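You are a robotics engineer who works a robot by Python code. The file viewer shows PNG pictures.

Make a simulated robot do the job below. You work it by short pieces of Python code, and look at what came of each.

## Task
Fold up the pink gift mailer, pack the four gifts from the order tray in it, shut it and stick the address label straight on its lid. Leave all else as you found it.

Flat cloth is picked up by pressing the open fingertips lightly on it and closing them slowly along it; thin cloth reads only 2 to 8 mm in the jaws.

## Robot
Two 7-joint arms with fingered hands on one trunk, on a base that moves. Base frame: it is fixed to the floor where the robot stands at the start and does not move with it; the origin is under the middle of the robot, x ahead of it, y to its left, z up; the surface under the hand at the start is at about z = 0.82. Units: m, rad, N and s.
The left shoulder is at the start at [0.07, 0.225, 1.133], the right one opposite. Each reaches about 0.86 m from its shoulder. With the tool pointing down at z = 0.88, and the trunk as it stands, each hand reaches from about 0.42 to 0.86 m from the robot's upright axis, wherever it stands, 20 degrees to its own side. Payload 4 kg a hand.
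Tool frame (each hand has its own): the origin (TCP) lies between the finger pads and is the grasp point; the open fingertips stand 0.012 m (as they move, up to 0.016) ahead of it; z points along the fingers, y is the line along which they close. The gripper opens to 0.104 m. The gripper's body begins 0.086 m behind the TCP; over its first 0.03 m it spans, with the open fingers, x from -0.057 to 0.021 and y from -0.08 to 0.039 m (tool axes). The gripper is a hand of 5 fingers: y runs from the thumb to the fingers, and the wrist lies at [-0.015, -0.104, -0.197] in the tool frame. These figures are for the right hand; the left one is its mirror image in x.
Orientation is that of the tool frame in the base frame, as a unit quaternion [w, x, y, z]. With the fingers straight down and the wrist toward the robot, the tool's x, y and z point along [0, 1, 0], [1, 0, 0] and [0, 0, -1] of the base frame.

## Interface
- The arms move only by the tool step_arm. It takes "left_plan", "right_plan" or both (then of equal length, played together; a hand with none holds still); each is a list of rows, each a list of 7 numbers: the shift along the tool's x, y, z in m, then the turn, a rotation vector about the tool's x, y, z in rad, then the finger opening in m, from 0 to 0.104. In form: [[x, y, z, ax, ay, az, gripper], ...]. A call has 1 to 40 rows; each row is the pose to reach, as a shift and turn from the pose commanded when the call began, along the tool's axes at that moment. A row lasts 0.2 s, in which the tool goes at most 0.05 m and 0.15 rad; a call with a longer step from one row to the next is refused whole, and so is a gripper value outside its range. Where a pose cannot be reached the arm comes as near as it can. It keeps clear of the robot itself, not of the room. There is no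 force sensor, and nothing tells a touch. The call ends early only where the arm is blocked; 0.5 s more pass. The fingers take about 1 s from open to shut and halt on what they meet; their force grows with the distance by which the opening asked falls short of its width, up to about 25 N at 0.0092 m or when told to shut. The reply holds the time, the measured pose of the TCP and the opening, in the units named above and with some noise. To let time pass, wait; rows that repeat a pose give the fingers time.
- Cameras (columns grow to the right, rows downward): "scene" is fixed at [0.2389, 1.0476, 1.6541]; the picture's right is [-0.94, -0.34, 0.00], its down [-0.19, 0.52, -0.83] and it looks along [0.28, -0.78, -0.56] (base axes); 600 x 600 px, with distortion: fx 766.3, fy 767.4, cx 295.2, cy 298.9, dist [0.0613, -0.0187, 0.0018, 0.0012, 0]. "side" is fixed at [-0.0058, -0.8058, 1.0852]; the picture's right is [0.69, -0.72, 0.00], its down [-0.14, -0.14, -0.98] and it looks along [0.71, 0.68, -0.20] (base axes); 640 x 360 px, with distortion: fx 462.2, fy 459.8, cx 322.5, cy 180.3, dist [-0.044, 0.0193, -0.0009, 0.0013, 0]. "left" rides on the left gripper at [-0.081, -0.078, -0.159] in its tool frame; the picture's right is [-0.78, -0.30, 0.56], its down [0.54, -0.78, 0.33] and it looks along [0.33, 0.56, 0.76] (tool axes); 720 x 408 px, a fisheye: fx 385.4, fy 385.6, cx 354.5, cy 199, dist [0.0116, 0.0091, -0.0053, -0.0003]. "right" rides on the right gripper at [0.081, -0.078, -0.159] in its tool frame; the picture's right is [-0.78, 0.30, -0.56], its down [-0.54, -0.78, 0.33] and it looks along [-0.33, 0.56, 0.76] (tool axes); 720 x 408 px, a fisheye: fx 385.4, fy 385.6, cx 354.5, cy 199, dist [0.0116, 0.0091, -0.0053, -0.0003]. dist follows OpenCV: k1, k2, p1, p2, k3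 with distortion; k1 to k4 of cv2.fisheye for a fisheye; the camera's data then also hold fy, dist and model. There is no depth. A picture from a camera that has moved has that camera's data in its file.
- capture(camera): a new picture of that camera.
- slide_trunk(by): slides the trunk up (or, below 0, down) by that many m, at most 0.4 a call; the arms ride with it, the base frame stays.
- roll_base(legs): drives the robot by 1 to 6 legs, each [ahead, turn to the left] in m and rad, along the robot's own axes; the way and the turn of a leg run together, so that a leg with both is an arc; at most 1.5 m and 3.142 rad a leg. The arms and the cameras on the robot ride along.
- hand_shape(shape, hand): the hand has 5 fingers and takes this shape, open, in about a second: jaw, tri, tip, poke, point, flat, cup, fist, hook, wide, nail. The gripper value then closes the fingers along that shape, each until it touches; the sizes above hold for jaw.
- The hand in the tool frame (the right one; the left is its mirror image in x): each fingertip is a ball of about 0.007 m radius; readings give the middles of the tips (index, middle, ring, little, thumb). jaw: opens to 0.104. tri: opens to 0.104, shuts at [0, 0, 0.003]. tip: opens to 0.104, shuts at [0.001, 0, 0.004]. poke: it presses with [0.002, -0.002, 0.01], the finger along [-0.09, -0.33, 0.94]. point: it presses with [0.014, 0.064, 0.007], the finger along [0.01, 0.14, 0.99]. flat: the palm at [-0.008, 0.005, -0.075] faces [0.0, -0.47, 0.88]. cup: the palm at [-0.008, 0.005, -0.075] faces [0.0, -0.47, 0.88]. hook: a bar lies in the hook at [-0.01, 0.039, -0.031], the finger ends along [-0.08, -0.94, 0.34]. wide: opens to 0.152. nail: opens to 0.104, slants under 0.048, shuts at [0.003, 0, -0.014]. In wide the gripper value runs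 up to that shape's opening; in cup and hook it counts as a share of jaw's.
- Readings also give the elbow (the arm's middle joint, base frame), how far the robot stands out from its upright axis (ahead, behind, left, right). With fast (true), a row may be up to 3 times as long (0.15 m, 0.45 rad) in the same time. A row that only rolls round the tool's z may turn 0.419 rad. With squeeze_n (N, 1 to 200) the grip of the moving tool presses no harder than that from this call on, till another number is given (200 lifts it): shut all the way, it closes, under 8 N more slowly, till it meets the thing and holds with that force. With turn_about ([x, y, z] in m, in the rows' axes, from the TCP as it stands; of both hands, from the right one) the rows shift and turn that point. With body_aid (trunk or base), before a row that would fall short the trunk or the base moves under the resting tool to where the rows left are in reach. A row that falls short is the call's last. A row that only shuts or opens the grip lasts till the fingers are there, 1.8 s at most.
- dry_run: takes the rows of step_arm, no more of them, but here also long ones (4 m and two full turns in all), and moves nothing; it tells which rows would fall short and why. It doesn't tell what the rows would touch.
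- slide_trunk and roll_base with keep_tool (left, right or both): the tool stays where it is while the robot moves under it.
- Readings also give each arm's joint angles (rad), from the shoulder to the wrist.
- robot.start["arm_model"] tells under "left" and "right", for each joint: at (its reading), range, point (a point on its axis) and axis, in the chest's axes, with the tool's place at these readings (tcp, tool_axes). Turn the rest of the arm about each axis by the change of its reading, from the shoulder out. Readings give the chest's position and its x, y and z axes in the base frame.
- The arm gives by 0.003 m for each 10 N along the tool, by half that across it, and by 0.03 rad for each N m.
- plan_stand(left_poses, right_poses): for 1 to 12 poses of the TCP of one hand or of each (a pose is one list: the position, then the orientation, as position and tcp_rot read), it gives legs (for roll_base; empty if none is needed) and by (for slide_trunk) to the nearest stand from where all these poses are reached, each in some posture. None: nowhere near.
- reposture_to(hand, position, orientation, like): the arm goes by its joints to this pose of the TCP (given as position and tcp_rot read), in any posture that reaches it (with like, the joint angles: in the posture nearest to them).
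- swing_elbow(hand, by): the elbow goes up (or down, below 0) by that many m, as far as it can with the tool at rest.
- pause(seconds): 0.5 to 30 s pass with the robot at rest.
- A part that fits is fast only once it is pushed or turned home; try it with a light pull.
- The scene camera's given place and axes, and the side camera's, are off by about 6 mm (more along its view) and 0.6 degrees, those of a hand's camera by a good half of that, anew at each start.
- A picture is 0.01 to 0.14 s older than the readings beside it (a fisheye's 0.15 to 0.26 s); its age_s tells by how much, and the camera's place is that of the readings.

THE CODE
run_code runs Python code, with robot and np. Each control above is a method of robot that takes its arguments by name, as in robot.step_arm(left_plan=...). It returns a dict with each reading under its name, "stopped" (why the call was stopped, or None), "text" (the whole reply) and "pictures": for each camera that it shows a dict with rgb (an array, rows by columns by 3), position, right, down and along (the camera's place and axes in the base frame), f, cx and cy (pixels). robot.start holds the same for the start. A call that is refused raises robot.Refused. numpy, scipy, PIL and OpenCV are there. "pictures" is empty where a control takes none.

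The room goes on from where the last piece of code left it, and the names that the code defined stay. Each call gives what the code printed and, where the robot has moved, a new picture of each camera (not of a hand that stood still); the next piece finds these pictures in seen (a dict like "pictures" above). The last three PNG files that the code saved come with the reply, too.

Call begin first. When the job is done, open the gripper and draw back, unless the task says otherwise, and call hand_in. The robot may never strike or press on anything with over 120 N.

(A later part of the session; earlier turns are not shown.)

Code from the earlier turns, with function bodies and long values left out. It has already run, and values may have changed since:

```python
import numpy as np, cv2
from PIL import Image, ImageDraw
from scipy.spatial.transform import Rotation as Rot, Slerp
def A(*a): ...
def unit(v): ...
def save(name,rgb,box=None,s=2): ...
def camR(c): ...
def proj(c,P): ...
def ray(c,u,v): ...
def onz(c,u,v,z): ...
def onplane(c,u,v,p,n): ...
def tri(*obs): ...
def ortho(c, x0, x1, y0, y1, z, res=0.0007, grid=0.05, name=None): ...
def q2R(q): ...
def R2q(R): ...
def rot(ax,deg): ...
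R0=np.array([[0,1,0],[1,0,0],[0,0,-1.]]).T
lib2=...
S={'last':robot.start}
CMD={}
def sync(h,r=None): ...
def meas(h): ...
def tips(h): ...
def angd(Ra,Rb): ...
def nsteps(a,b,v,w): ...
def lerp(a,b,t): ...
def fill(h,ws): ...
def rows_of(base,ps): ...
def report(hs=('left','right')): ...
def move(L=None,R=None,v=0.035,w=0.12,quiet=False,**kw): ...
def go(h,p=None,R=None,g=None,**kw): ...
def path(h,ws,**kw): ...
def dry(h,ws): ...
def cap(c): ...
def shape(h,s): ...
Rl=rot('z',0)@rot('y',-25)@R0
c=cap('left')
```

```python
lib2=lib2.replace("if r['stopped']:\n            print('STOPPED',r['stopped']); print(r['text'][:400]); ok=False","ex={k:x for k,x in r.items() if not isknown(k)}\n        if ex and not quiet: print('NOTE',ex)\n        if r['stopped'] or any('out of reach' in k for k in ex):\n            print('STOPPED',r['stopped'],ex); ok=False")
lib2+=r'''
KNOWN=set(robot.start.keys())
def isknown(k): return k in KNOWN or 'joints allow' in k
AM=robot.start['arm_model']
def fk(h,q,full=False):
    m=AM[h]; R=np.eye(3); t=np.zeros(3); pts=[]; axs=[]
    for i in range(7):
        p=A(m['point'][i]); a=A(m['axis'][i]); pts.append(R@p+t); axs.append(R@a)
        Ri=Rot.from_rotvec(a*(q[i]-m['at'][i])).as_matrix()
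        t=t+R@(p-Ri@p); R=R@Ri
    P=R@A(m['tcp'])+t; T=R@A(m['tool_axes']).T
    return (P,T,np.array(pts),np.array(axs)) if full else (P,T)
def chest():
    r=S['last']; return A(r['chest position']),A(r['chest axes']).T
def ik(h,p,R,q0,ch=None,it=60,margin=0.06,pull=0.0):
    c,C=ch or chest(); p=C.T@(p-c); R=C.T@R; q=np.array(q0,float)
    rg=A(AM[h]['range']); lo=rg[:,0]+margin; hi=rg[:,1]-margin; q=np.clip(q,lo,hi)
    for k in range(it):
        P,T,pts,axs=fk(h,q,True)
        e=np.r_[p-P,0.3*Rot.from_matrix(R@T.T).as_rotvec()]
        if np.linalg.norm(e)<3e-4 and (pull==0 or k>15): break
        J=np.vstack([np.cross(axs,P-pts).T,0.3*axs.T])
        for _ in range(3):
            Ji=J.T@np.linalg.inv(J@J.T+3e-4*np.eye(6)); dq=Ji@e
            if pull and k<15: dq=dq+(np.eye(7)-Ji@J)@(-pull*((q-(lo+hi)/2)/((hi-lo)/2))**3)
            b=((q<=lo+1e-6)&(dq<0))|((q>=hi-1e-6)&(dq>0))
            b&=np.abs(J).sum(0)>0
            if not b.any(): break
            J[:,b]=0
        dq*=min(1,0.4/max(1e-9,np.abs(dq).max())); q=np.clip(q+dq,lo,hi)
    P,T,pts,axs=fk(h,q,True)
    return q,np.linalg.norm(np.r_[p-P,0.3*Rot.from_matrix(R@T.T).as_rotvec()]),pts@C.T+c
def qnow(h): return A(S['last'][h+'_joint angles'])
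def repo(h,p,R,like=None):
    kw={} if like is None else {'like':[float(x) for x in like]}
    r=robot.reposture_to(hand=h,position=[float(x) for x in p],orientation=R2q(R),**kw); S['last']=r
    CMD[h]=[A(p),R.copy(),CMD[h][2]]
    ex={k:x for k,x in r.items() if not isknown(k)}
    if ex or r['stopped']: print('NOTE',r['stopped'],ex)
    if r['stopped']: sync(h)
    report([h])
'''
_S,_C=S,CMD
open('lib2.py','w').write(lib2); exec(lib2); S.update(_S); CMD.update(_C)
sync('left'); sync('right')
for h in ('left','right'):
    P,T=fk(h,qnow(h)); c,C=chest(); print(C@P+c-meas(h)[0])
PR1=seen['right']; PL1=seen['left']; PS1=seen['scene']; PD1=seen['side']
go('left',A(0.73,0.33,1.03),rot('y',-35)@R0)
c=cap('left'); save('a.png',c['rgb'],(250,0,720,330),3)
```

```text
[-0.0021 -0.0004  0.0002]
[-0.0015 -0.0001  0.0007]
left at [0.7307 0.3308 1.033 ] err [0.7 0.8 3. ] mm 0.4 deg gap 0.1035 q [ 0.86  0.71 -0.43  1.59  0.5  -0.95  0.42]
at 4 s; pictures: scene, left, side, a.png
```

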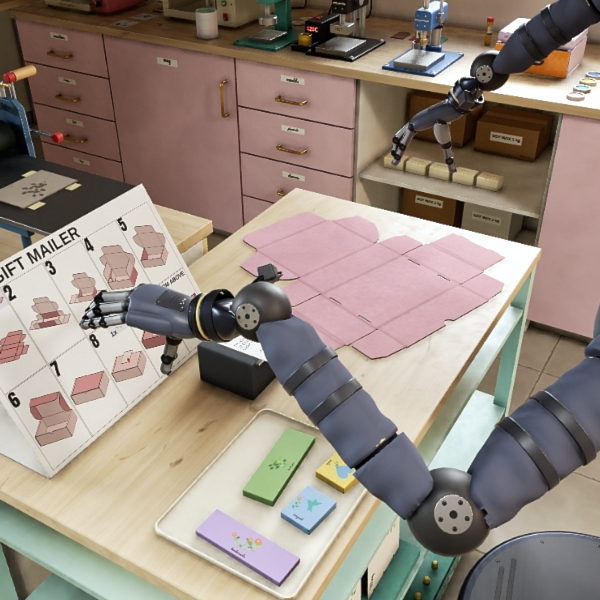

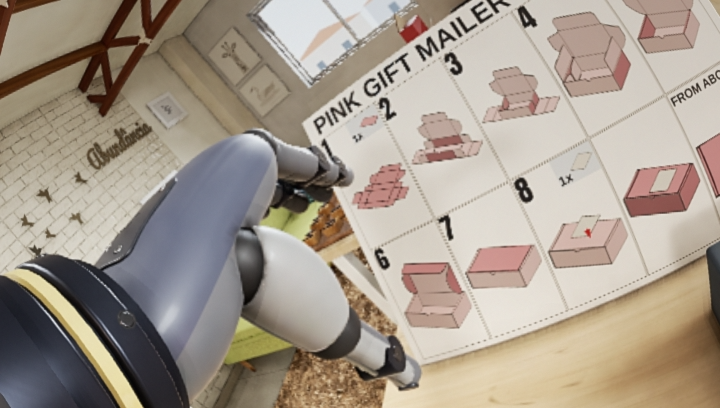

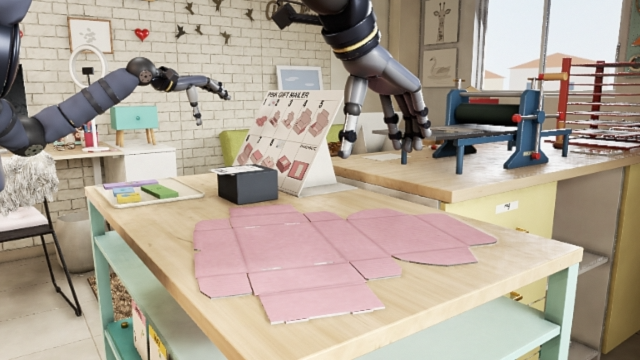

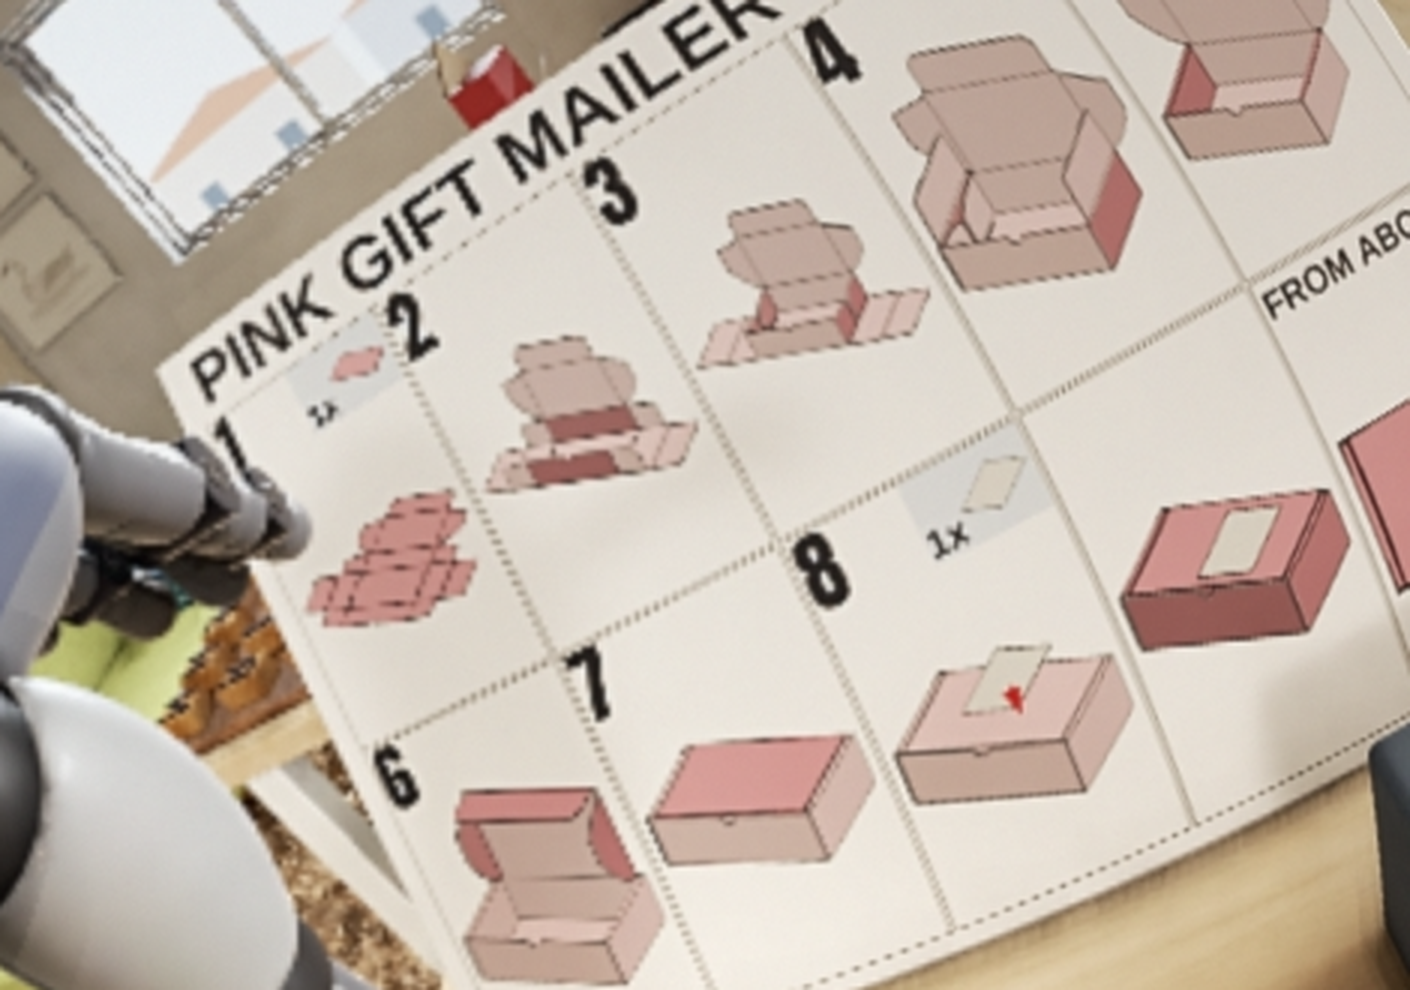

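```python
PS2=seen['scene']; PL2=seen['left']
go('left',A(0.56,0.25,1.05),R0)
r=robot.slide_trunk(by=0.15); S['last']=r; sync('left'); sync('right'); report()
r=robot.roll_base(legs=[[0,-0.5]]); S['last']=r; sync('left'); sync('right'); print(r['text'])
```

```text
left at [0.5593 0.2521 1.0513] err [-0.7  2.1  1.3] mm 0.8 deg gap 0.1035 q [ 1.12  0.73 -0.55  1.91  0.88 -1.87  0.66]
left at [0.561  0.25   1.2015] err [0. 0. 0.] mm 0.0 deg gap 0.1035 q [ 1.12  0.73 -0.56  1.91  0.88 -1.87  0.66]
right at [ 0.4873 -0.4302  1.1581] err [0. 0. 0.] mm 0.0 deg gap 0.1035 q [-0.19  2.56 -0.36  1.97 -0.52  0.21  3.03]
clock: 10.3
left_position: [0.6108, -0.0518, 1.2015]
left_tcp_rot: [-0.001, 0.862, 0.507, 0.003]
left_finger_gap: 0.1035
left_shape: jaw
left_fingertips: [[-0.0054, 0.0583, 0.0032], [0.0111, 0.0588, 0.0041], [0.0284, 0.0597, -0.0005], [0.0426, 0.0568, -0.0193], [0.0006, -0.058, 0.0022]]
left_joint angles: [1.122, 0.73, -0.555, 1.904, 0.888, -1.868, 0.658]
left_elbow: [0.4787, 0.2346, 1.1869]
right_position: [0.2187, -0.6127, 1.1587]
right_tcp_rot: [-0.001, 0.874, 0.486, 0.004]
right_finger_gap: 0.1035
right_shape: jaw
right_fingertips: [[0.0062, 0.0583, 0.0028], [-0.0113, 0.0588, 0.0039], [-0.0271, 0.0587, -0.0001], [-0.0431, 0.0576, -0.0189], [0.0, -0.0587, 0.0025]]
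right_joint angles: [-0.187, 2.562, -0.36, 1.972, -0.515, 0.211, 3.026]
right_elbow: [-0.076, -0.4277, 1.5469]
trunk travel left (down, up): [-0.778, 0.162]
robot x, y, heading: [-0.0012, 0.0027, -0.504]
stands out: [0.636, 0.27, 0.518, 0.496]
chest position: [0.0001, 0.0011, 1.2823]
chest axes: [[0.8758, -0.4827, 0.0], [0.4827, 0.8758, 0.0005], [-0.0003, -0.0004, 1.0]]
at 10 s; pictures: scene, right, left, side
```

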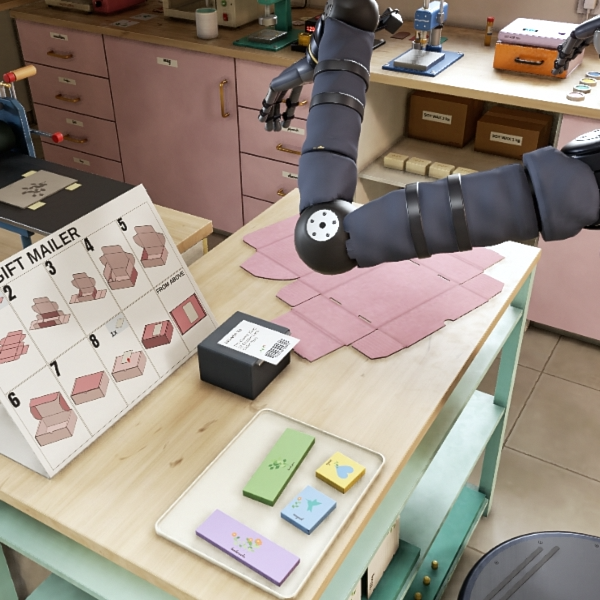

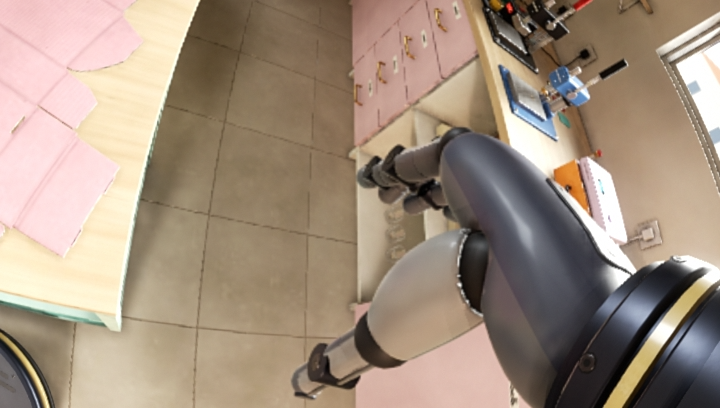

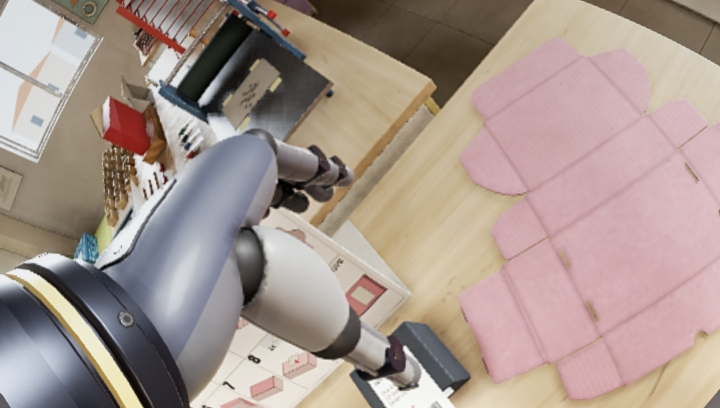

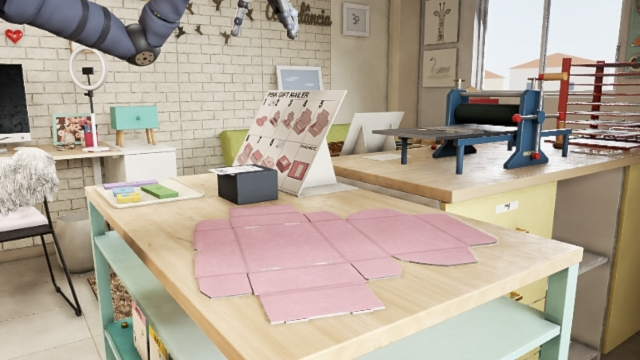

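```python
PL3=seen['left']; PR3=seen['right']; PD3=seen['side']
BO=A(0.50,-0.225,0.82); BA=-29.5
def B(x,y,z): return BO+rot('z',BA)@A(x,y,z)
def Bi(p): return (np.asarray(p)-BO)@rot('z',BA)
def RB(yaw=0,pitch=0,roll=0,spin=0):
    # yaw about vertical; pitch>0: fingers tilt forward (away from the wrist); roll about forward axis; spin about tool z
    return rot('z',BA+yaw)@rot('y',-pitch)@rot('x',roll)@R0@rot('z',spin)
rng=np.random.default_rng(0)
def sols(h,p,R,n=25,ch=None):
    rg=A(AM[h]['range']); out=[]
    for i in range(n):
        q,e,pts=ik(h,p,R,rng.uniform(rg[:,0],rg[:,1]),ch=ch,pull=0.3)
        if e<1e-3:
            m=np.min(np.minimum(q-rg[:,0],rg[:,1]-q))
            if all(np.abs(q-o[0]).max()>0.5 for o in out): out.append((q,m,pts[3]))
    return sorted(out,key=lambda o:-o[1])
for h,y in (('right',-0.2),('left',0.2)):
    for q,m,e in sols(h,B(0,y,0.15),RB(0,10)): print(h,q.round(2),round(m,2),Bi(e))
```

```text
right [ 0.28  0.23 -0.35  2.04  0.   -1.47  0.43] 0.47 [-0.3653 -0.3418  0.1577]
right [ 1.23  0.83 -1.62  2.04  0.39 -1.24  1.47] 0.47 [-0.2477 -0.5001  0.3809]
right [ 0.78  0.75 -1.07  2.05  0.3  -1.36  1.14] 0.47 [-0.2878 -0.4841  0.2885]
right [ 1.36  0.81 -1.78  2.04 -2.73  1.2  -1.57] 0.14 [-0.2368 -0.4973  0.4087]
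right [ 1.9   0.55 -2.47  2.05 -2.69  0.98 -1.04] 0.1 [-0.1947 -0.4315  0.5412]
right [ 1.91  0.54 -2.49  2.04  0.45 -0.97  2.12] 0.08 [-0.194  -0.4284  0.5445]
right [ 0.94  0.8  -1.27  2.04 -2.8   1.31 -1.87] 0.06 [-0.2716 -0.4949  0.3237]
left [ 0.55  0.91 -0.77  2.04  0.41 -1.18  0.91] 0.48 [-0.3579  0.4303  0.2887]
left [ 1.02  1.06 -1.36  2.04  0.44 -1.05  1.23] 0.48 [-0.3274  0.4561  0.3723]
left [ 1.57  1.02 -2.03  2.04  0.43 -0.92  1.54] 0.48 [-0.2948  0.4508  0.4527]
left [ 1.19  1.07 -1.57  2.04 -2.7   1.01 -1.82] 0.16 [-0.3178  0.4576  0.3969]
left [-1.09  2.46  0.42  2.04  0.28 -0.75  2.16] 0.06 [-0.2419  0.3819  0.5665]
at 10 s; pictures: none, as the robot has not moved
```

```python
repo('right',B(0.02,-0.24,0.28),RB(0,5),like=[0.9,0.7,-0.9,1.9,0.3,-1.5,1.0])
go('left',B(0.02,0.22,0.25),RB(0,5))
V=[]
def snap(*cs):
    robot.pause(seconds=0.5)
    out=[]
    for c in cs:
        p=cap(c); p['name']=c; out.append(p)
    return out
V+=snap('left','right')
move(L=[(B(0.0,0.2,0.12),RB(0,0))],R=[(B(0.0,-0.2,0.12),RB(0,0))])
V+=snap('left','right')
def orthoB(c,x0=-0.2,x1=0.42,y0=-0.32,y1=0.32,z=0.0,res=0.0006,grid=0.05,name=None):
    c2=dict(c); Rz=rot('z',BA); c2['position']=Bi(c['position'])
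    for k in ('right','down','along'): c2[k]=c[k]@Rz
    return ortho(c2,x0,x1,y0,y1,z,res,grid,name)
orthoB(V[0],name='a.png');orthoB(V[1],name='b.png');
```

```text
right at [ 0.3987 -0.4438  1.1005] err [-0.5255 -0.0662  0.5   ] mm 0.2 deg gap 0.1035 q [ 0.89  0.69 -0.68  2.03  0.63 -1.66  0.82]
left at [ 0.6239 -0.0414  1.07  ] err [-1.8403  1.9702  0.    ] mm 0.1 deg gap 0.1035 q [ 0.76  0.88 -0.61  2.    0.72 -1.45  0.71]
left at [ 0.5976 -0.0498  0.94  ] err [-0.8847  1.1289  0.    ] mm 0.2 deg gap 0.1035 q [ 0.55  0.81 -0.71  1.91  0.54 -1.28  0.75]
right at [ 0.4023 -0.4007  0.9402] err [ 0.7847 -1.6289  0.2   ] mm 0.3 deg gap 0.1035 q [ 0.63  0.61 -0.84  1.92  0.38 -1.44  0.9 ]
at 19 s; pictures: scene, right, left, side, a.png, b.png
```

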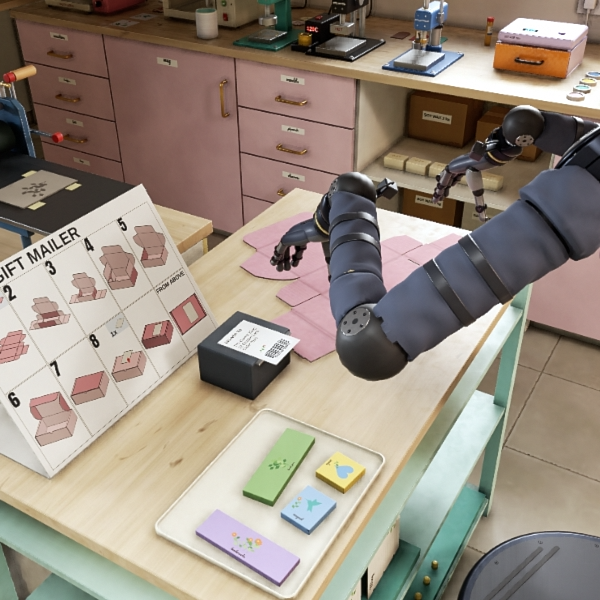

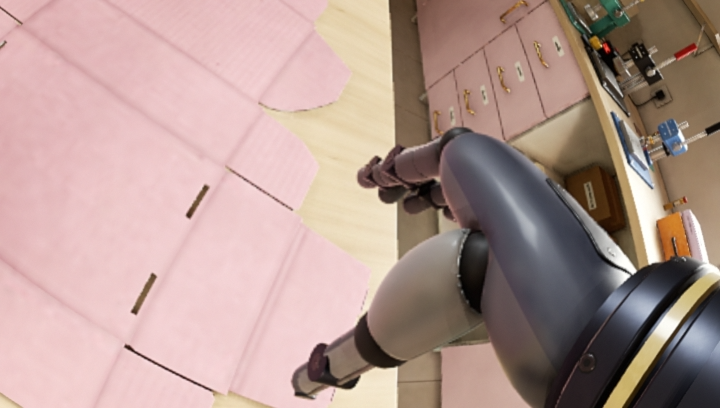

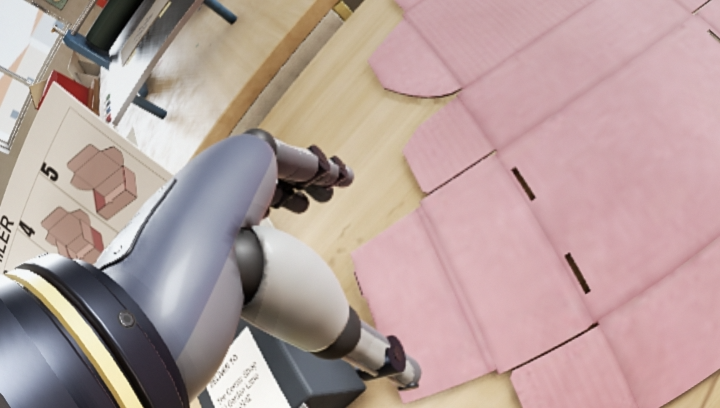

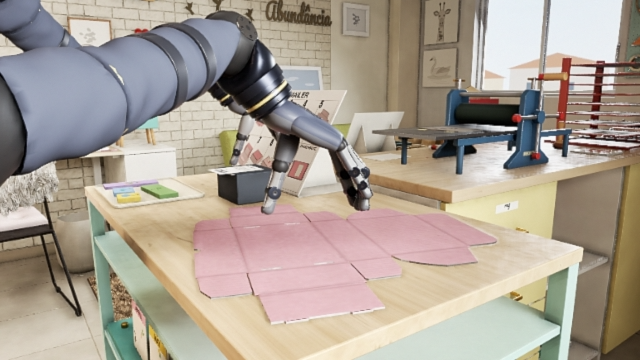

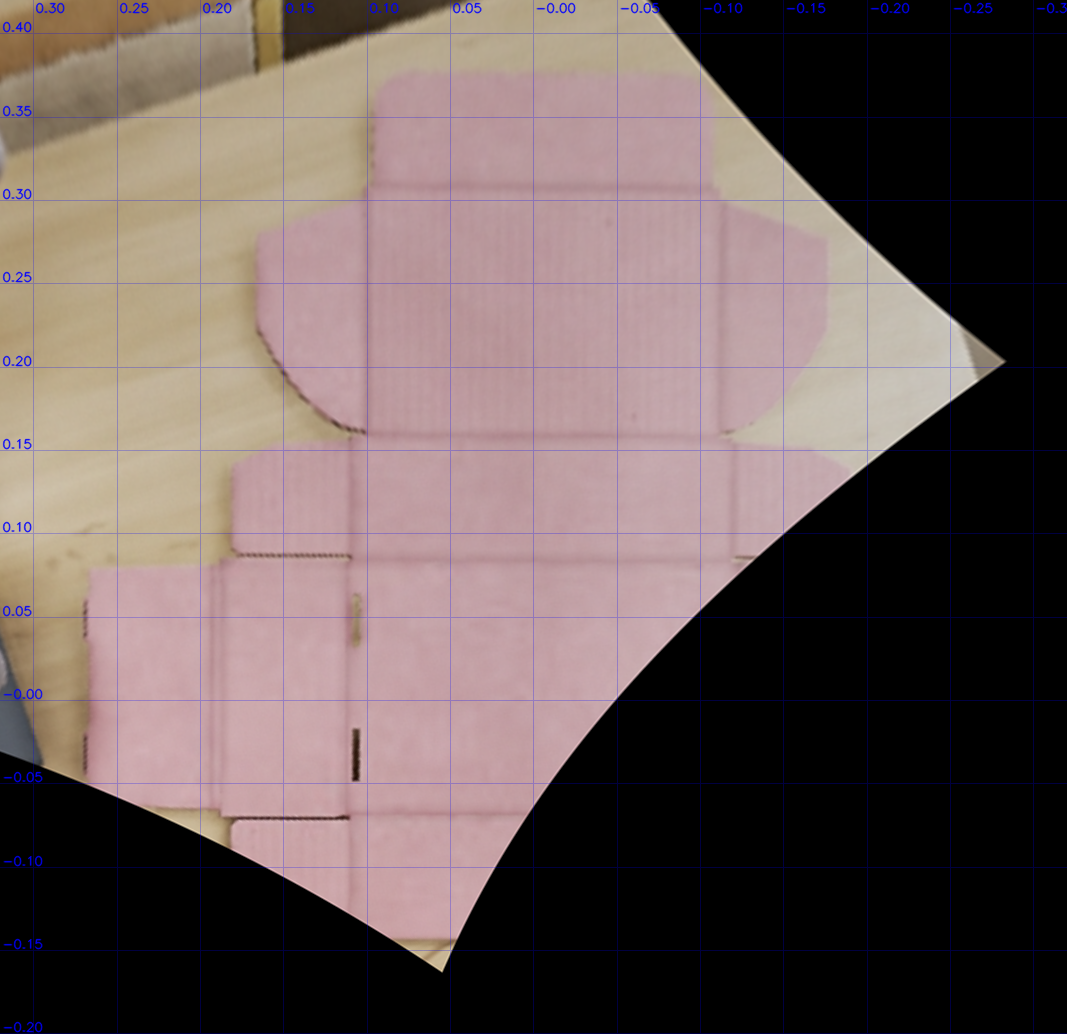

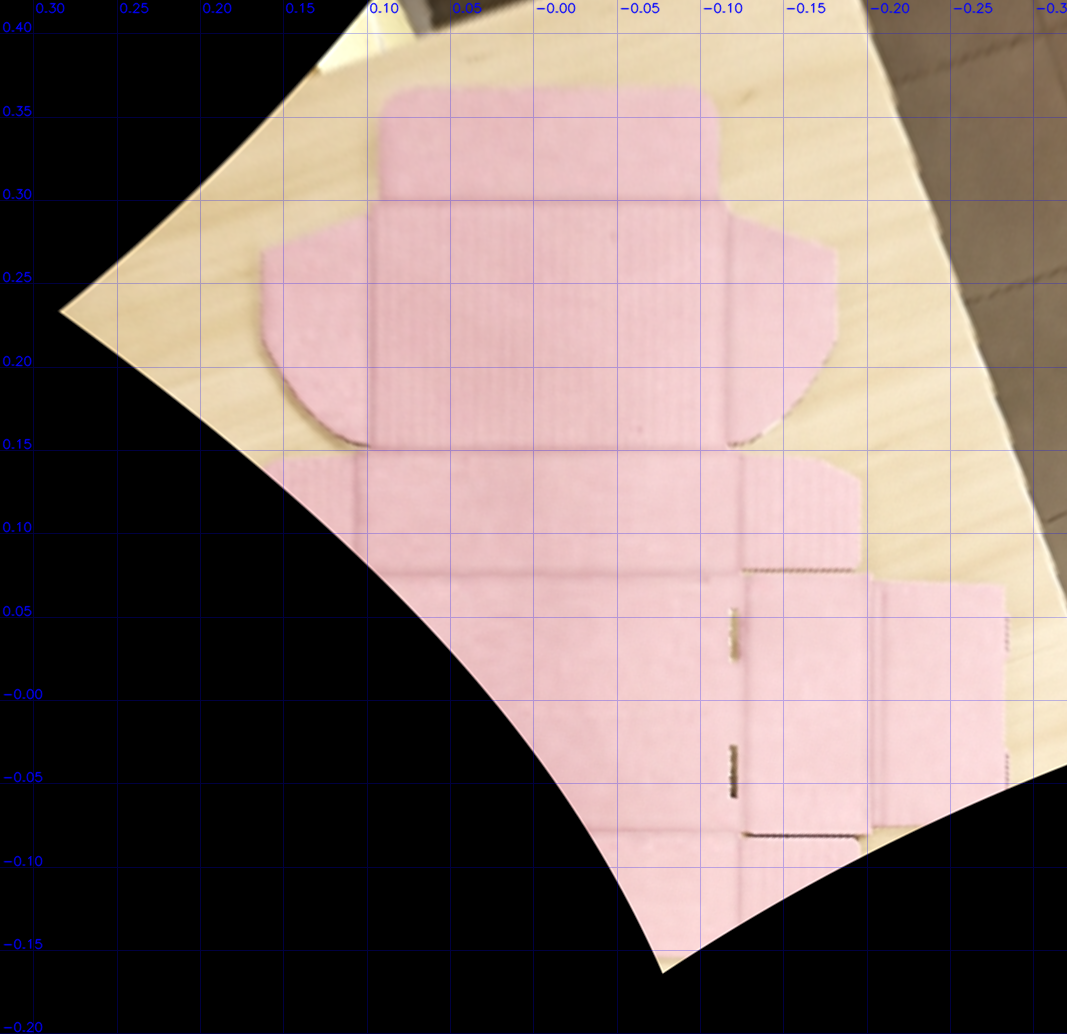

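```python
def both(x,y,z,yaw,pitch=0,roll=0,**kw):
    return move(L=[(B(x,y,z),RB(yaw,pitch,roll))],R=[(B(x,-y,z),RB(-yaw,pitch,-roll))],**kw)
for a in [(0.02,0.2,0.14,-45,0,0),(0.05,0.2,0.12,-80,10,0),(-0.05,0.17,0.12,-20,25,0),(-0.08,0.16,0.16,15,0,0),(0.12,0.17,0.14,-30,0,-20),(0.0,0.2,0.22,-30,-10,0)]:
    if not both(*a): break
    V+=snap('left','right')
print(len(V))
ims=[cv2.resize(orthoB(v,res=0.0012),None,fx=0.75,fy=0.75) for v in V]
while len(ims)%4: ims.append(ims[0]*0)
Image.fromarray(np.vstack([np.hstack(ims[i:i+4]) for i in range(0,len(ims),4)])).save('a.png')
```

```text
left at [ 0.6149 -0.0598  0.9611] err [-0.9918  0.9773  1.1   ] mm 0.5 deg gap 0.1035 q [ 0.72  0.87 -0.75  1.65  1.26 -1.08 -0.3 ]
right at [ 0.4172 -0.4083  0.9603] err [-1.7224  0.6196  0.3   ] mm 0.2 deg gap 0.1035 q [ 0.8   0.73 -0.87  1.72  1.06 -1.1  -0.04]
left at [ 0.6424 -0.0741  0.9398] err [ 0.3975  1.45   -0.2   ] mm 0.2 deg gap 0.1035 q [ 0.85  0.66 -0.7   1.08  1.7  -1.36 -1.32]
right at [ 0.4477 -0.4237  0.9419] err [ 2.6669 -0.0077  1.9   ] mm 0.2 deg gap 0.1035 q [ 0.85  0.59 -0.8   1.24  1.64 -1.21 -1.11]
left at [ 0.5407 -0.0525  0.9393] err [ 0.5058 -0.0816 -0.7   ] mm 0.6 deg gap 0.1035 q [-0.08  0.76 -0.28  2.14  0.39 -0.69  0.35]
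right at [ 0.3723 -0.348   0.9395] err [-0.4702  0.3393 -0.5   ] mm 0.3 deg gap 0.1035 q [ 0.04  0.55 -0.49  2.17  0.09 -0.87  0.47]
left at [ 0.5086 -0.0459  0.9795] err [-0.5593  0.4492 -0.5   ] mm 0.4 deg gap 0.1035 q [ 0.26  0.4  -0.36  2.25  0.08 -1.83  0.71]
right at [ 0.3515 -0.3253  0.9788] err [-0.0838 -0.437  -1.2   ] mm 0.1 deg gap 0.1035 q [ 0.32  0.16 -0.56  2.18 -0.18 -1.92  0.75]
left at [ 0.6886 -0.1351  0.9575] err [ 0.4453  1.0304 -2.5   ] mm 0.2 deg gap 0.1035 q [ 0.83  0.35 -0.24  1.01  1.   -1.36 -0.4 ]
right at [ 0.5217 -0.4318  0.9604] err [0.9693 0.2513 0.4   ] mm 0.1 deg gap 0.1035 q [ 0.8   0.23 -0.31  1.12  0.89 -1.32 -0.21]
left at [ 0.6003 -0.0486  1.0392] err [ 1.8153  2.3289 -0.8   ] mm 0.2 deg gap 0.1035 q [ 0.68  0.57 -0.32  1.78  0.86 -1.74 -0.04]
right at [ 0.4027 -0.3987  1.0408] err [1.1847 0.3711 0.8   ] mm 0.4 deg gap 0.1035 q [ 0.73  0.4  -0.44  1.83  0.72 -1.79  0.13]
16
at 35 s; pictures: scene, right, left, side, a.png
```

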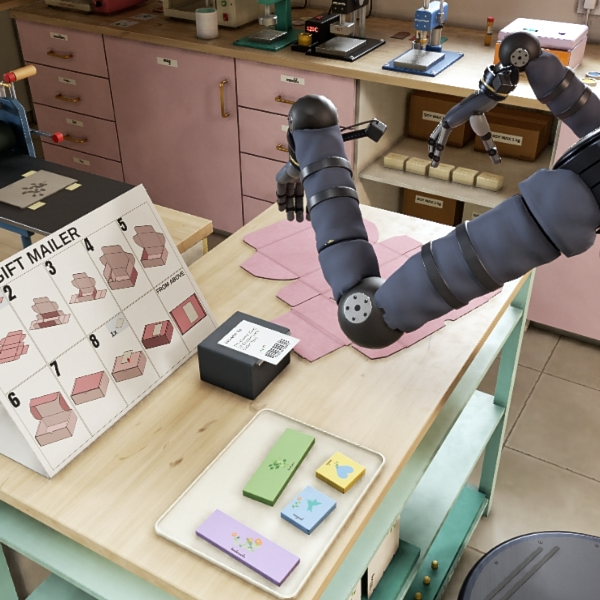

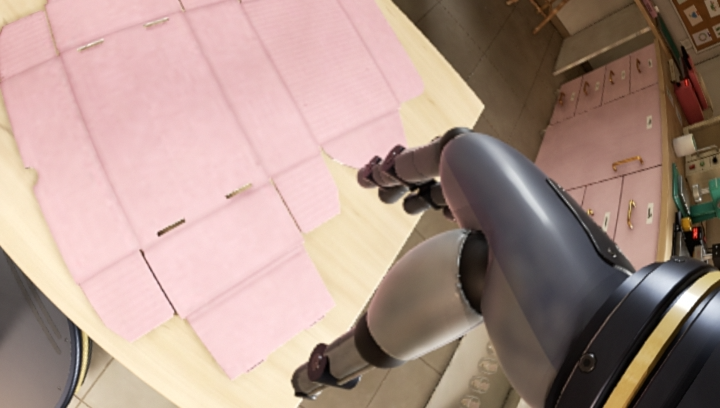

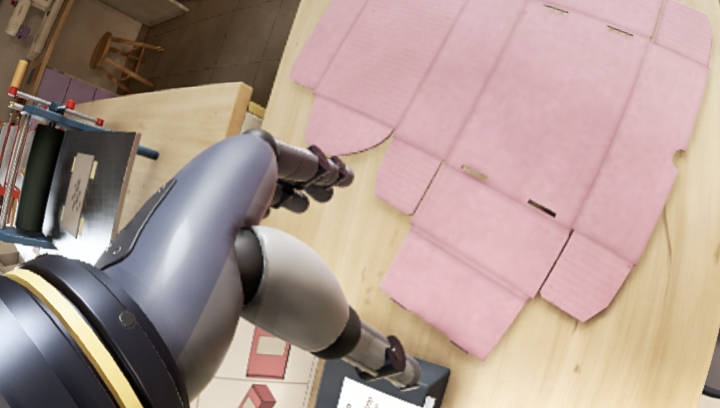

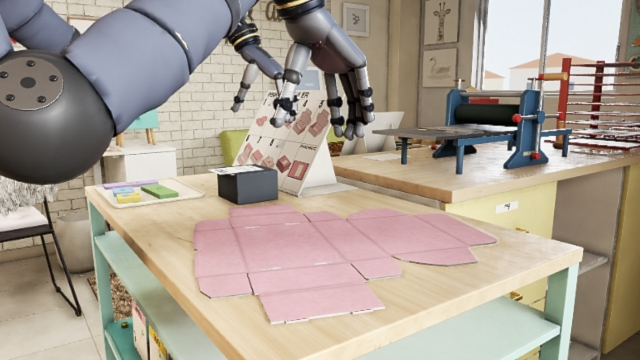

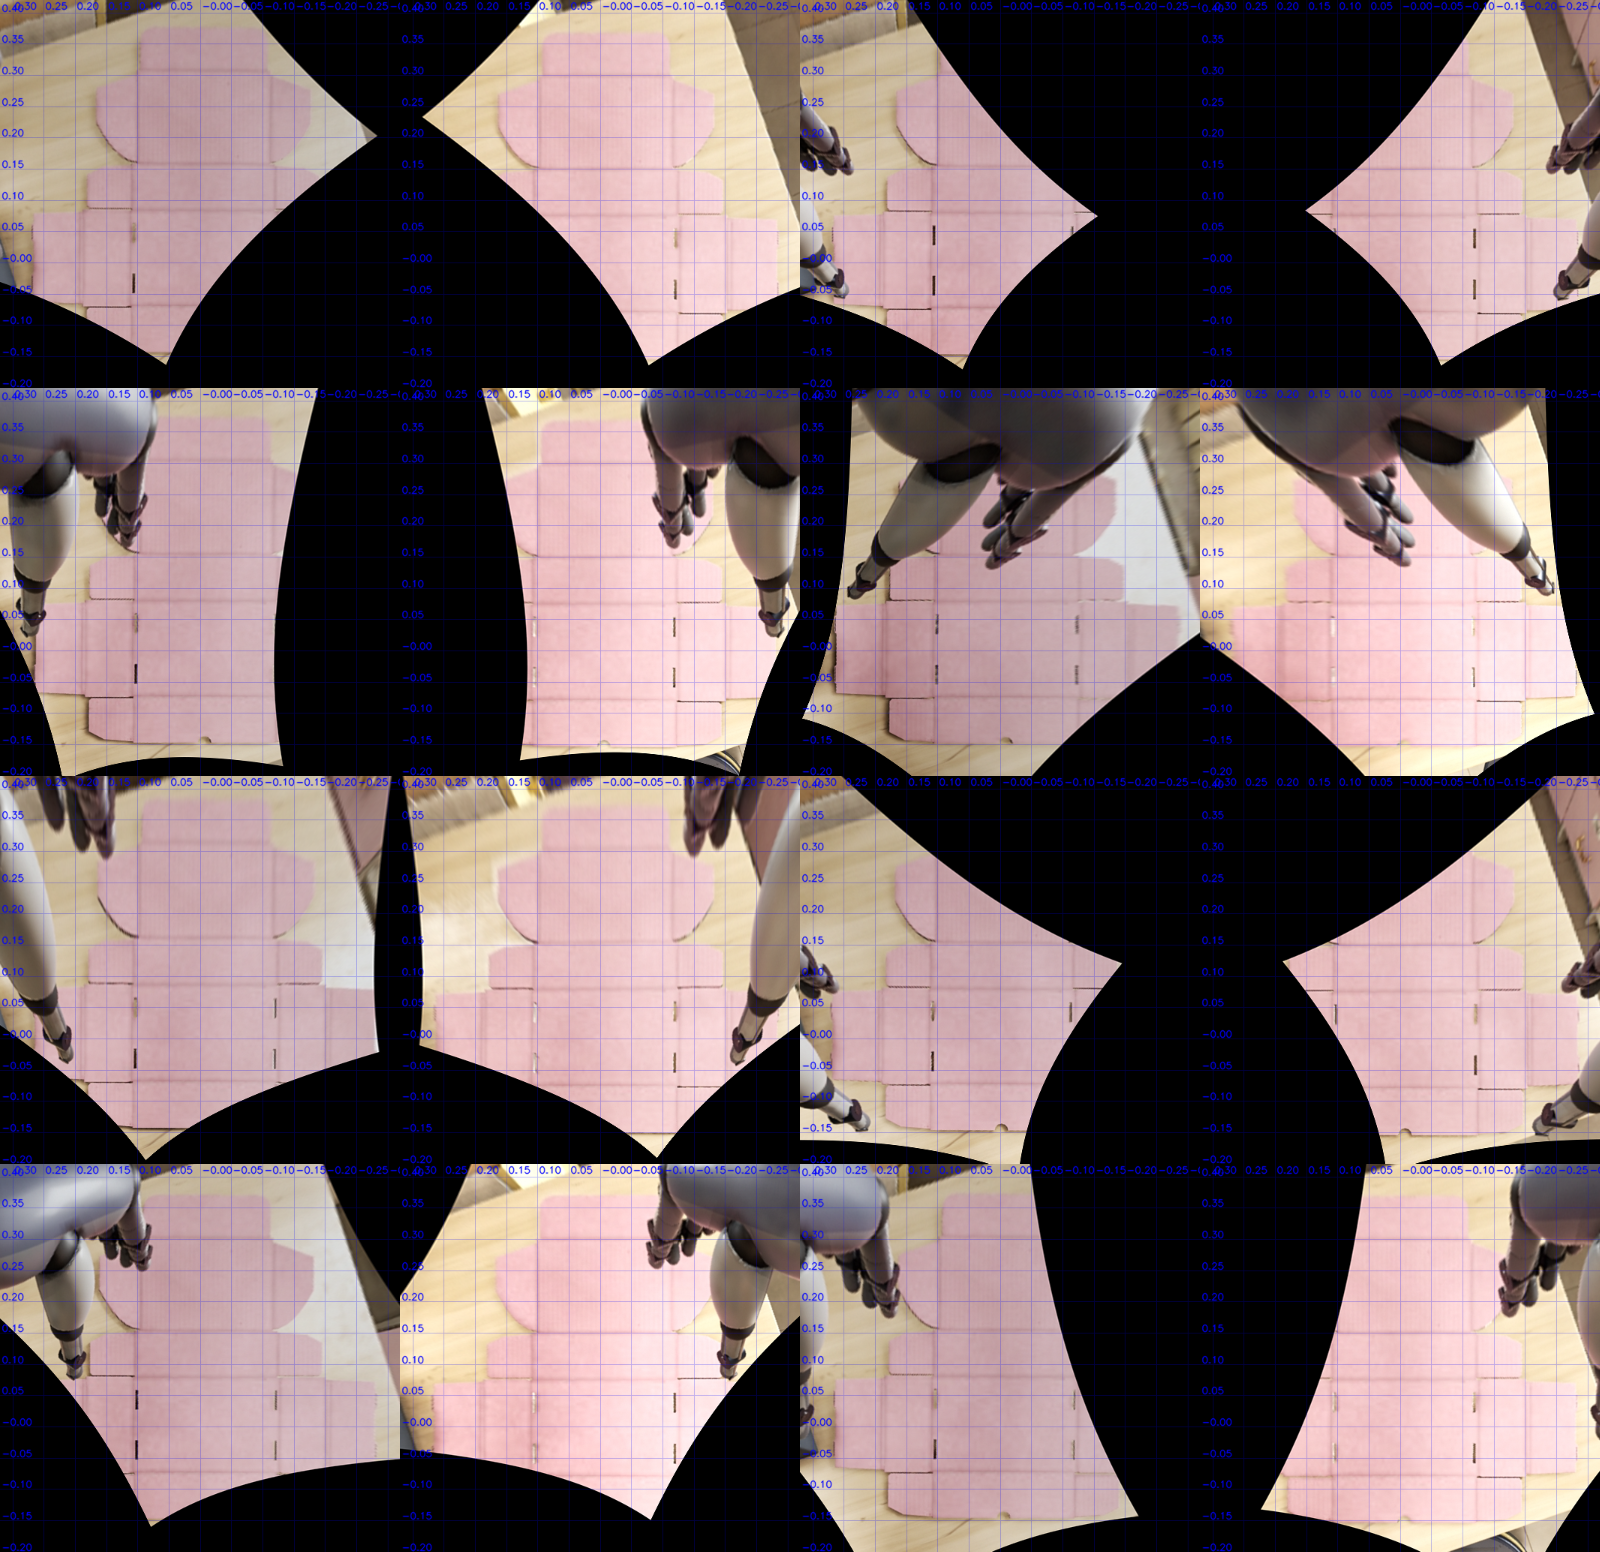

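```python
from scipy.optimize import least_squares
PS2['name']='scene'; PD3['name']='side'
res=0.0005; X0,X1,Y0,Y1=-0.2,0.42,-0.33,0.33
def feat(c,z=0.003):
    im=orthoB(c,X0,X1,Y0,Y1,z,res,0)
    lab=cv2.cvtColor(im.astype(np.float32)/255,cv2.COLOR_RGB2Lab)
    f=lab[...,1]-0.5*lab[...,2]
    valid=cv2.erode((im.sum(2)>0).astype(np.uint8),np.ones((5,5)))
    return cv2.GaussianBlur(f,(0,0),1.5),valid
allv=V+[PS2,PD3]
F=[feat(v) for v in allv]
pts=[]
for s in (1,-1):
    for x,y in [(0.365,0.098),(0.298,0.104),(0.272,0.172),(0.153,0.112),(0.14,0.186),(0.078,0.19),(0.072,0.275),(-0.072,0.275),(-0.078,0.19),(-0.14,0.184),(0.04,0.111),(-0.04,0.111)]:
        pts.append((x+0.002,s*y-0.005))
pts.append((-0.147,-0.005))
def rc(x,y): return int(round((X1-x)/res)),int(round((Y1-y)/res))
obs=[]; hw=36; sr=26
for j,(x,y) in enumerate(pts):
    r,c=rc(x,y)
    ref=14 if y>-0.05 else 15
    if not F[ref][1][r-hw:r+hw+1,c-hw:c+hw+1].all(): print('skip',j); continue
    T=F[ref][0][r-hw:r+hw+1,c-hw:c+hw+1]
    for i,(f,val) in enumerate(F):
        a,b=max(0,r-hw-sr),max(0,c-hw-sr)
        m=cv2.matchTemplate(f[a:r+hw+sr+1,b:c+hw+sr+1],T,cv2.TM_CCOEFF_NORMED)
        _,mx,_,(u,v)=cv2.minMaxLoc(m)
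        rr,cc=a+v+hw,b+u+hw
        if mx>0.8 and 0<u<m.shape[1]-1 and 0<v<m.shape[0]-1 and val[rr-hw:rr+hw,cc-hw:cc+hw].all():
            obs.append((i,j,proj(allv[i],B(X1-rr*res,Y1-cc*res,0.003))))
print(len(obs),[sum(o[0]==i for o in obs) for i in range(len(allv))])
names=['left','right','scene','side']
def corr(c,e,n=None):
    d=dict(c); R=camR(c); 
    d['position']=c['position']+R.T@e[:3]; R2=Rot.from_rotvec(e[3:6]).as_matrix()@R
    if n is not None:
        d['position']=d['position']+n[:3]; R2=Rot.from_rotvec(n[3:6]).as_matrix()@R2
    d['right'],d['down'],d['along']=R2; return d
NP=len(pts); NV=len(V)
byv={i:(np.array([o[1] for o in obs if o[0]==i]),np.array([o[2] for o in obs if o[0]==i])) for i in range(len(allv)) if any(o[0]==i for o in obs)}
def resid(x):
    E=x[:24].reshape(4,6); P=x[24:24+3*NP].reshape(-1,3); N=x[24+3*NP:].reshape(-1,6); out=[]
    W=BO+P@rot('z',BA).T
    for i,(js,uv) in byv.items():
        c=corr(allv[i],E[names.index(allv[i]['name'])],N[i] if i<NV else None)
        out.append(((proj(c,W[js])-uv)/0.7).ravel())
    out.append((E[:2]/A(.003,.003,.003,.006,.006,.006)).ravel()); out.append((E[2:]/A(.005,.005,.008,.01,.01,.01)).ravel())
    out.append((N/A(.0006,.0006,.0006,.002,.002,.002)).ravel()); out.append(((P-np.c_[pts,np.zeros(NP)])/0.05).ravel())
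    return np.concatenate(out)
x0=np.r_[np.zeros(24),np.c_[pts,np.full(NP,.003)].ravel(),np.zeros(6*NV)]
sol=least_squares(resid,x0,loss='soft_l1',x_scale=0.003,max_nfev=30)
E=sol.x[:24].reshape(4,6); print(E); Pp=sol.x[24:24+3*NP].reshape(-1,3)
for j in range(NP): print(j,Pp[j],sum(o[1]==j for o in obs))
print(np.median(np.abs(sol.fun[:2*len(obs)]))*0.7, sol.x[24+3*NP:].reshape(-1,6).std(0))
```

```text
217 [10, 11, 7, 7, 12, 11, 14, 13, 14, 14, 9, 9, 16, 11, 14, 15, 11, 19]
[[-0.0036 -0.     -0.0071  0.0016 -0.008  -0.0038]
 [ 0.0006 -0.0008 -0.0016  0.0013 -0.0004 -0.0096]
 [-0.0021  0.0005 -0.007  -0.0045  0.0008 -0.001 ]
 [-0.0013 -0.0004 -0.0039 -0.0021 -0.0003 -0.001 ]]
0 [0.3636 0.0925 0.006 ] 9
1 [0.2979 0.0978 0.005 ] 11
2 [ 0.2796  0.1687 -0.0049] 2
3 [0.1537 0.1072 0.0035] 14
4 [0.1398 0.1818 0.0052] 13
5 [0.0775 0.1866 0.0044] 12
6 [0.0713 0.2707 0.0061] 7
7 [-0.0737  0.2734  0.0044] 4
8 [-0.0805  0.187   0.0041] 5
9 [-0.1431  0.1812  0.0042] 5
10 [0.0389 0.1063 0.0047] 12
11 [-0.0431  0.1068  0.0053] 12
12 [ 0.3687 -0.1055  0.0042] 8
13 [ 0.3015 -0.1111  0.0037] 9
14 [ 0.296  -0.1881 -0.0252] 2
15 [ 0.1566 -0.1182  0.0032] 14
16 [ 0.1426 -0.192   0.0039] 12
17 [ 0.0801 -0.1954  0.0038] 12
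18 [ 0.0729 -0.2803  0.0037] 8
19 [-0.0707 -0.2788  0.0043] 4
20 [-0.0766 -0.1939  0.0038] 6
21 [-0.1384 -0.1873  0.0043] 5
22 [ 0.0422 -0.1156  0.0041] 11
23 [-0.0379 -0.115   0.0045] 12
24 [-0.1535 -0.0062  0.0043] 8
0.18520707637988207 [0.0004 0.0005 0.0002 0.0007 0.0011 0.0008]
at 35 s; pictures: none, as the robot has not moved
```

```python
ECAL={n:E[i].copy() for i,n in enumerate(names)}
def cal(c,name): d=corr(c,ECAL[name]); d['name']=name; return d
def snap(*cs,wait=0.5):
    if wait: S['last']=robot.pause(seconds=wait)
    return [cal(cap(c),c) for c in cs]
N=sol.x[24+3*NP:].reshape(-1,6)
VC=[corr(v,ECAL[v['name']],N[i]) for i,v in enumerate(V)]
BO=B(0,-0.0044,0.001)
st=[]
for i in (0,1,2,3,10,11,14,15,8,9):
    im=orthoB(VC[i],-0.17,0.39,-0.30,0.30,0.0032,0.0004,0).astype(np.float32)
    m=cv2.erode((im.sum(2)>0).astype(np.uint8),np.ones((9,9)))>0
    ref=np.median(im[900:1050,650:850].reshape(-1,3),0); im=im*A(225,180,190)/np.maximum(ref,1)
    im[~m]=np.nan; st.append(im)
import warnings; warnings.simplefilter('ignore')
mos=np.nan_to_num(np.nanmedian(np.array(st),0)).clip(0,255).astype(np.uint8)
g=mos[...,1].astype(float)
from scipy.signal import find_peaks
def prof(xr=None,yr=None):
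    if yr is not None:
        p=g[:,int((0.3-yr[1])/.0004):int((0.3-yr[0])/.0004)].mean(1); co=0.39-np.arange(len(p))*.0004
    else:
        p=g[int((0.39-xr[1])/.0004):int((0.39-xr[0])/.0004)].mean(0); co=0.3-np.arange(len(p))*.0004
    return co[find_peaks(-p,prominence=3)[0]]
print('x creases',prof(yr=(0.04,0.08)),prof(yr=(-0.08,-0.04)))
for xr in [(-0.13,-0.09),(-0.015,0.015),(0.03,0.05),(0.09,0.13),(0.22,0.26)]: print(xr,prof(xr=xr))
m2=mos.copy()
for x in np.arange(-0.15,0.39,0.05): r=int(round((0.39-x)/.0004)); cv2.line(m2,(0,r),(25,r),(0,0,255),1); cv2.putText(m2,'%.2f'%x,(28,r+4),0,.5,(0,0,255),1,cv2.LINE_AA)
for y in np.arange(-0.25,0.3,0.05): r=int(round((0.3-y)/.0004)); cv2.line(m2,(r,0),(r,25),(0,0,255),1); cv2.putText(m2,'%.2f'%y,(r-20,42),0,.5,(0,0,255),1,cv2.LINE_AA)
Image.fromarray(m2).save('a.png')
```

```text
x creases [ 0.3     0.2296  0.1516  0.0772 -0.0064 -0.0596 -0.0756 -0.092  -0.1524] [ 0.2992  0.2184  0.1508  0.0756 -0.0768 -0.1536]
(-0.13, -0.09) [ 0.278   0.236   0.1864  0.1664  0.1592  0.1428  0.1352  0.1132  0.0264 -0.116  -0.13   -0.1772 -0.2296]
(-0.015, 0.015) [ 0.27    0.214   0.1964  0.19    0.1148  0.0492 -0.1208 -0.1956 -0.2036 -0.2648]
(0.03, 0.05) [ 0.272   0.222   0.196   0.19    0.1144  0.108   0.0936  0.0492 -0.1148 -0.1204 -0.1956 -0.2032 -0.2764 -0.2856]
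(0.09, 0.13) [ 0.292   0.184   0.166   0.1584  0.1508  0.1116  0.018  -0.118  -0.1352 -0.192  -0.2712]
(0.22, 0.26) [ 0.1684  0.1012 -0.0672 -0.0832 -0.1116 -0.2476 -0.2584 -0.2796]
at 35 s; pictures: a.png
```

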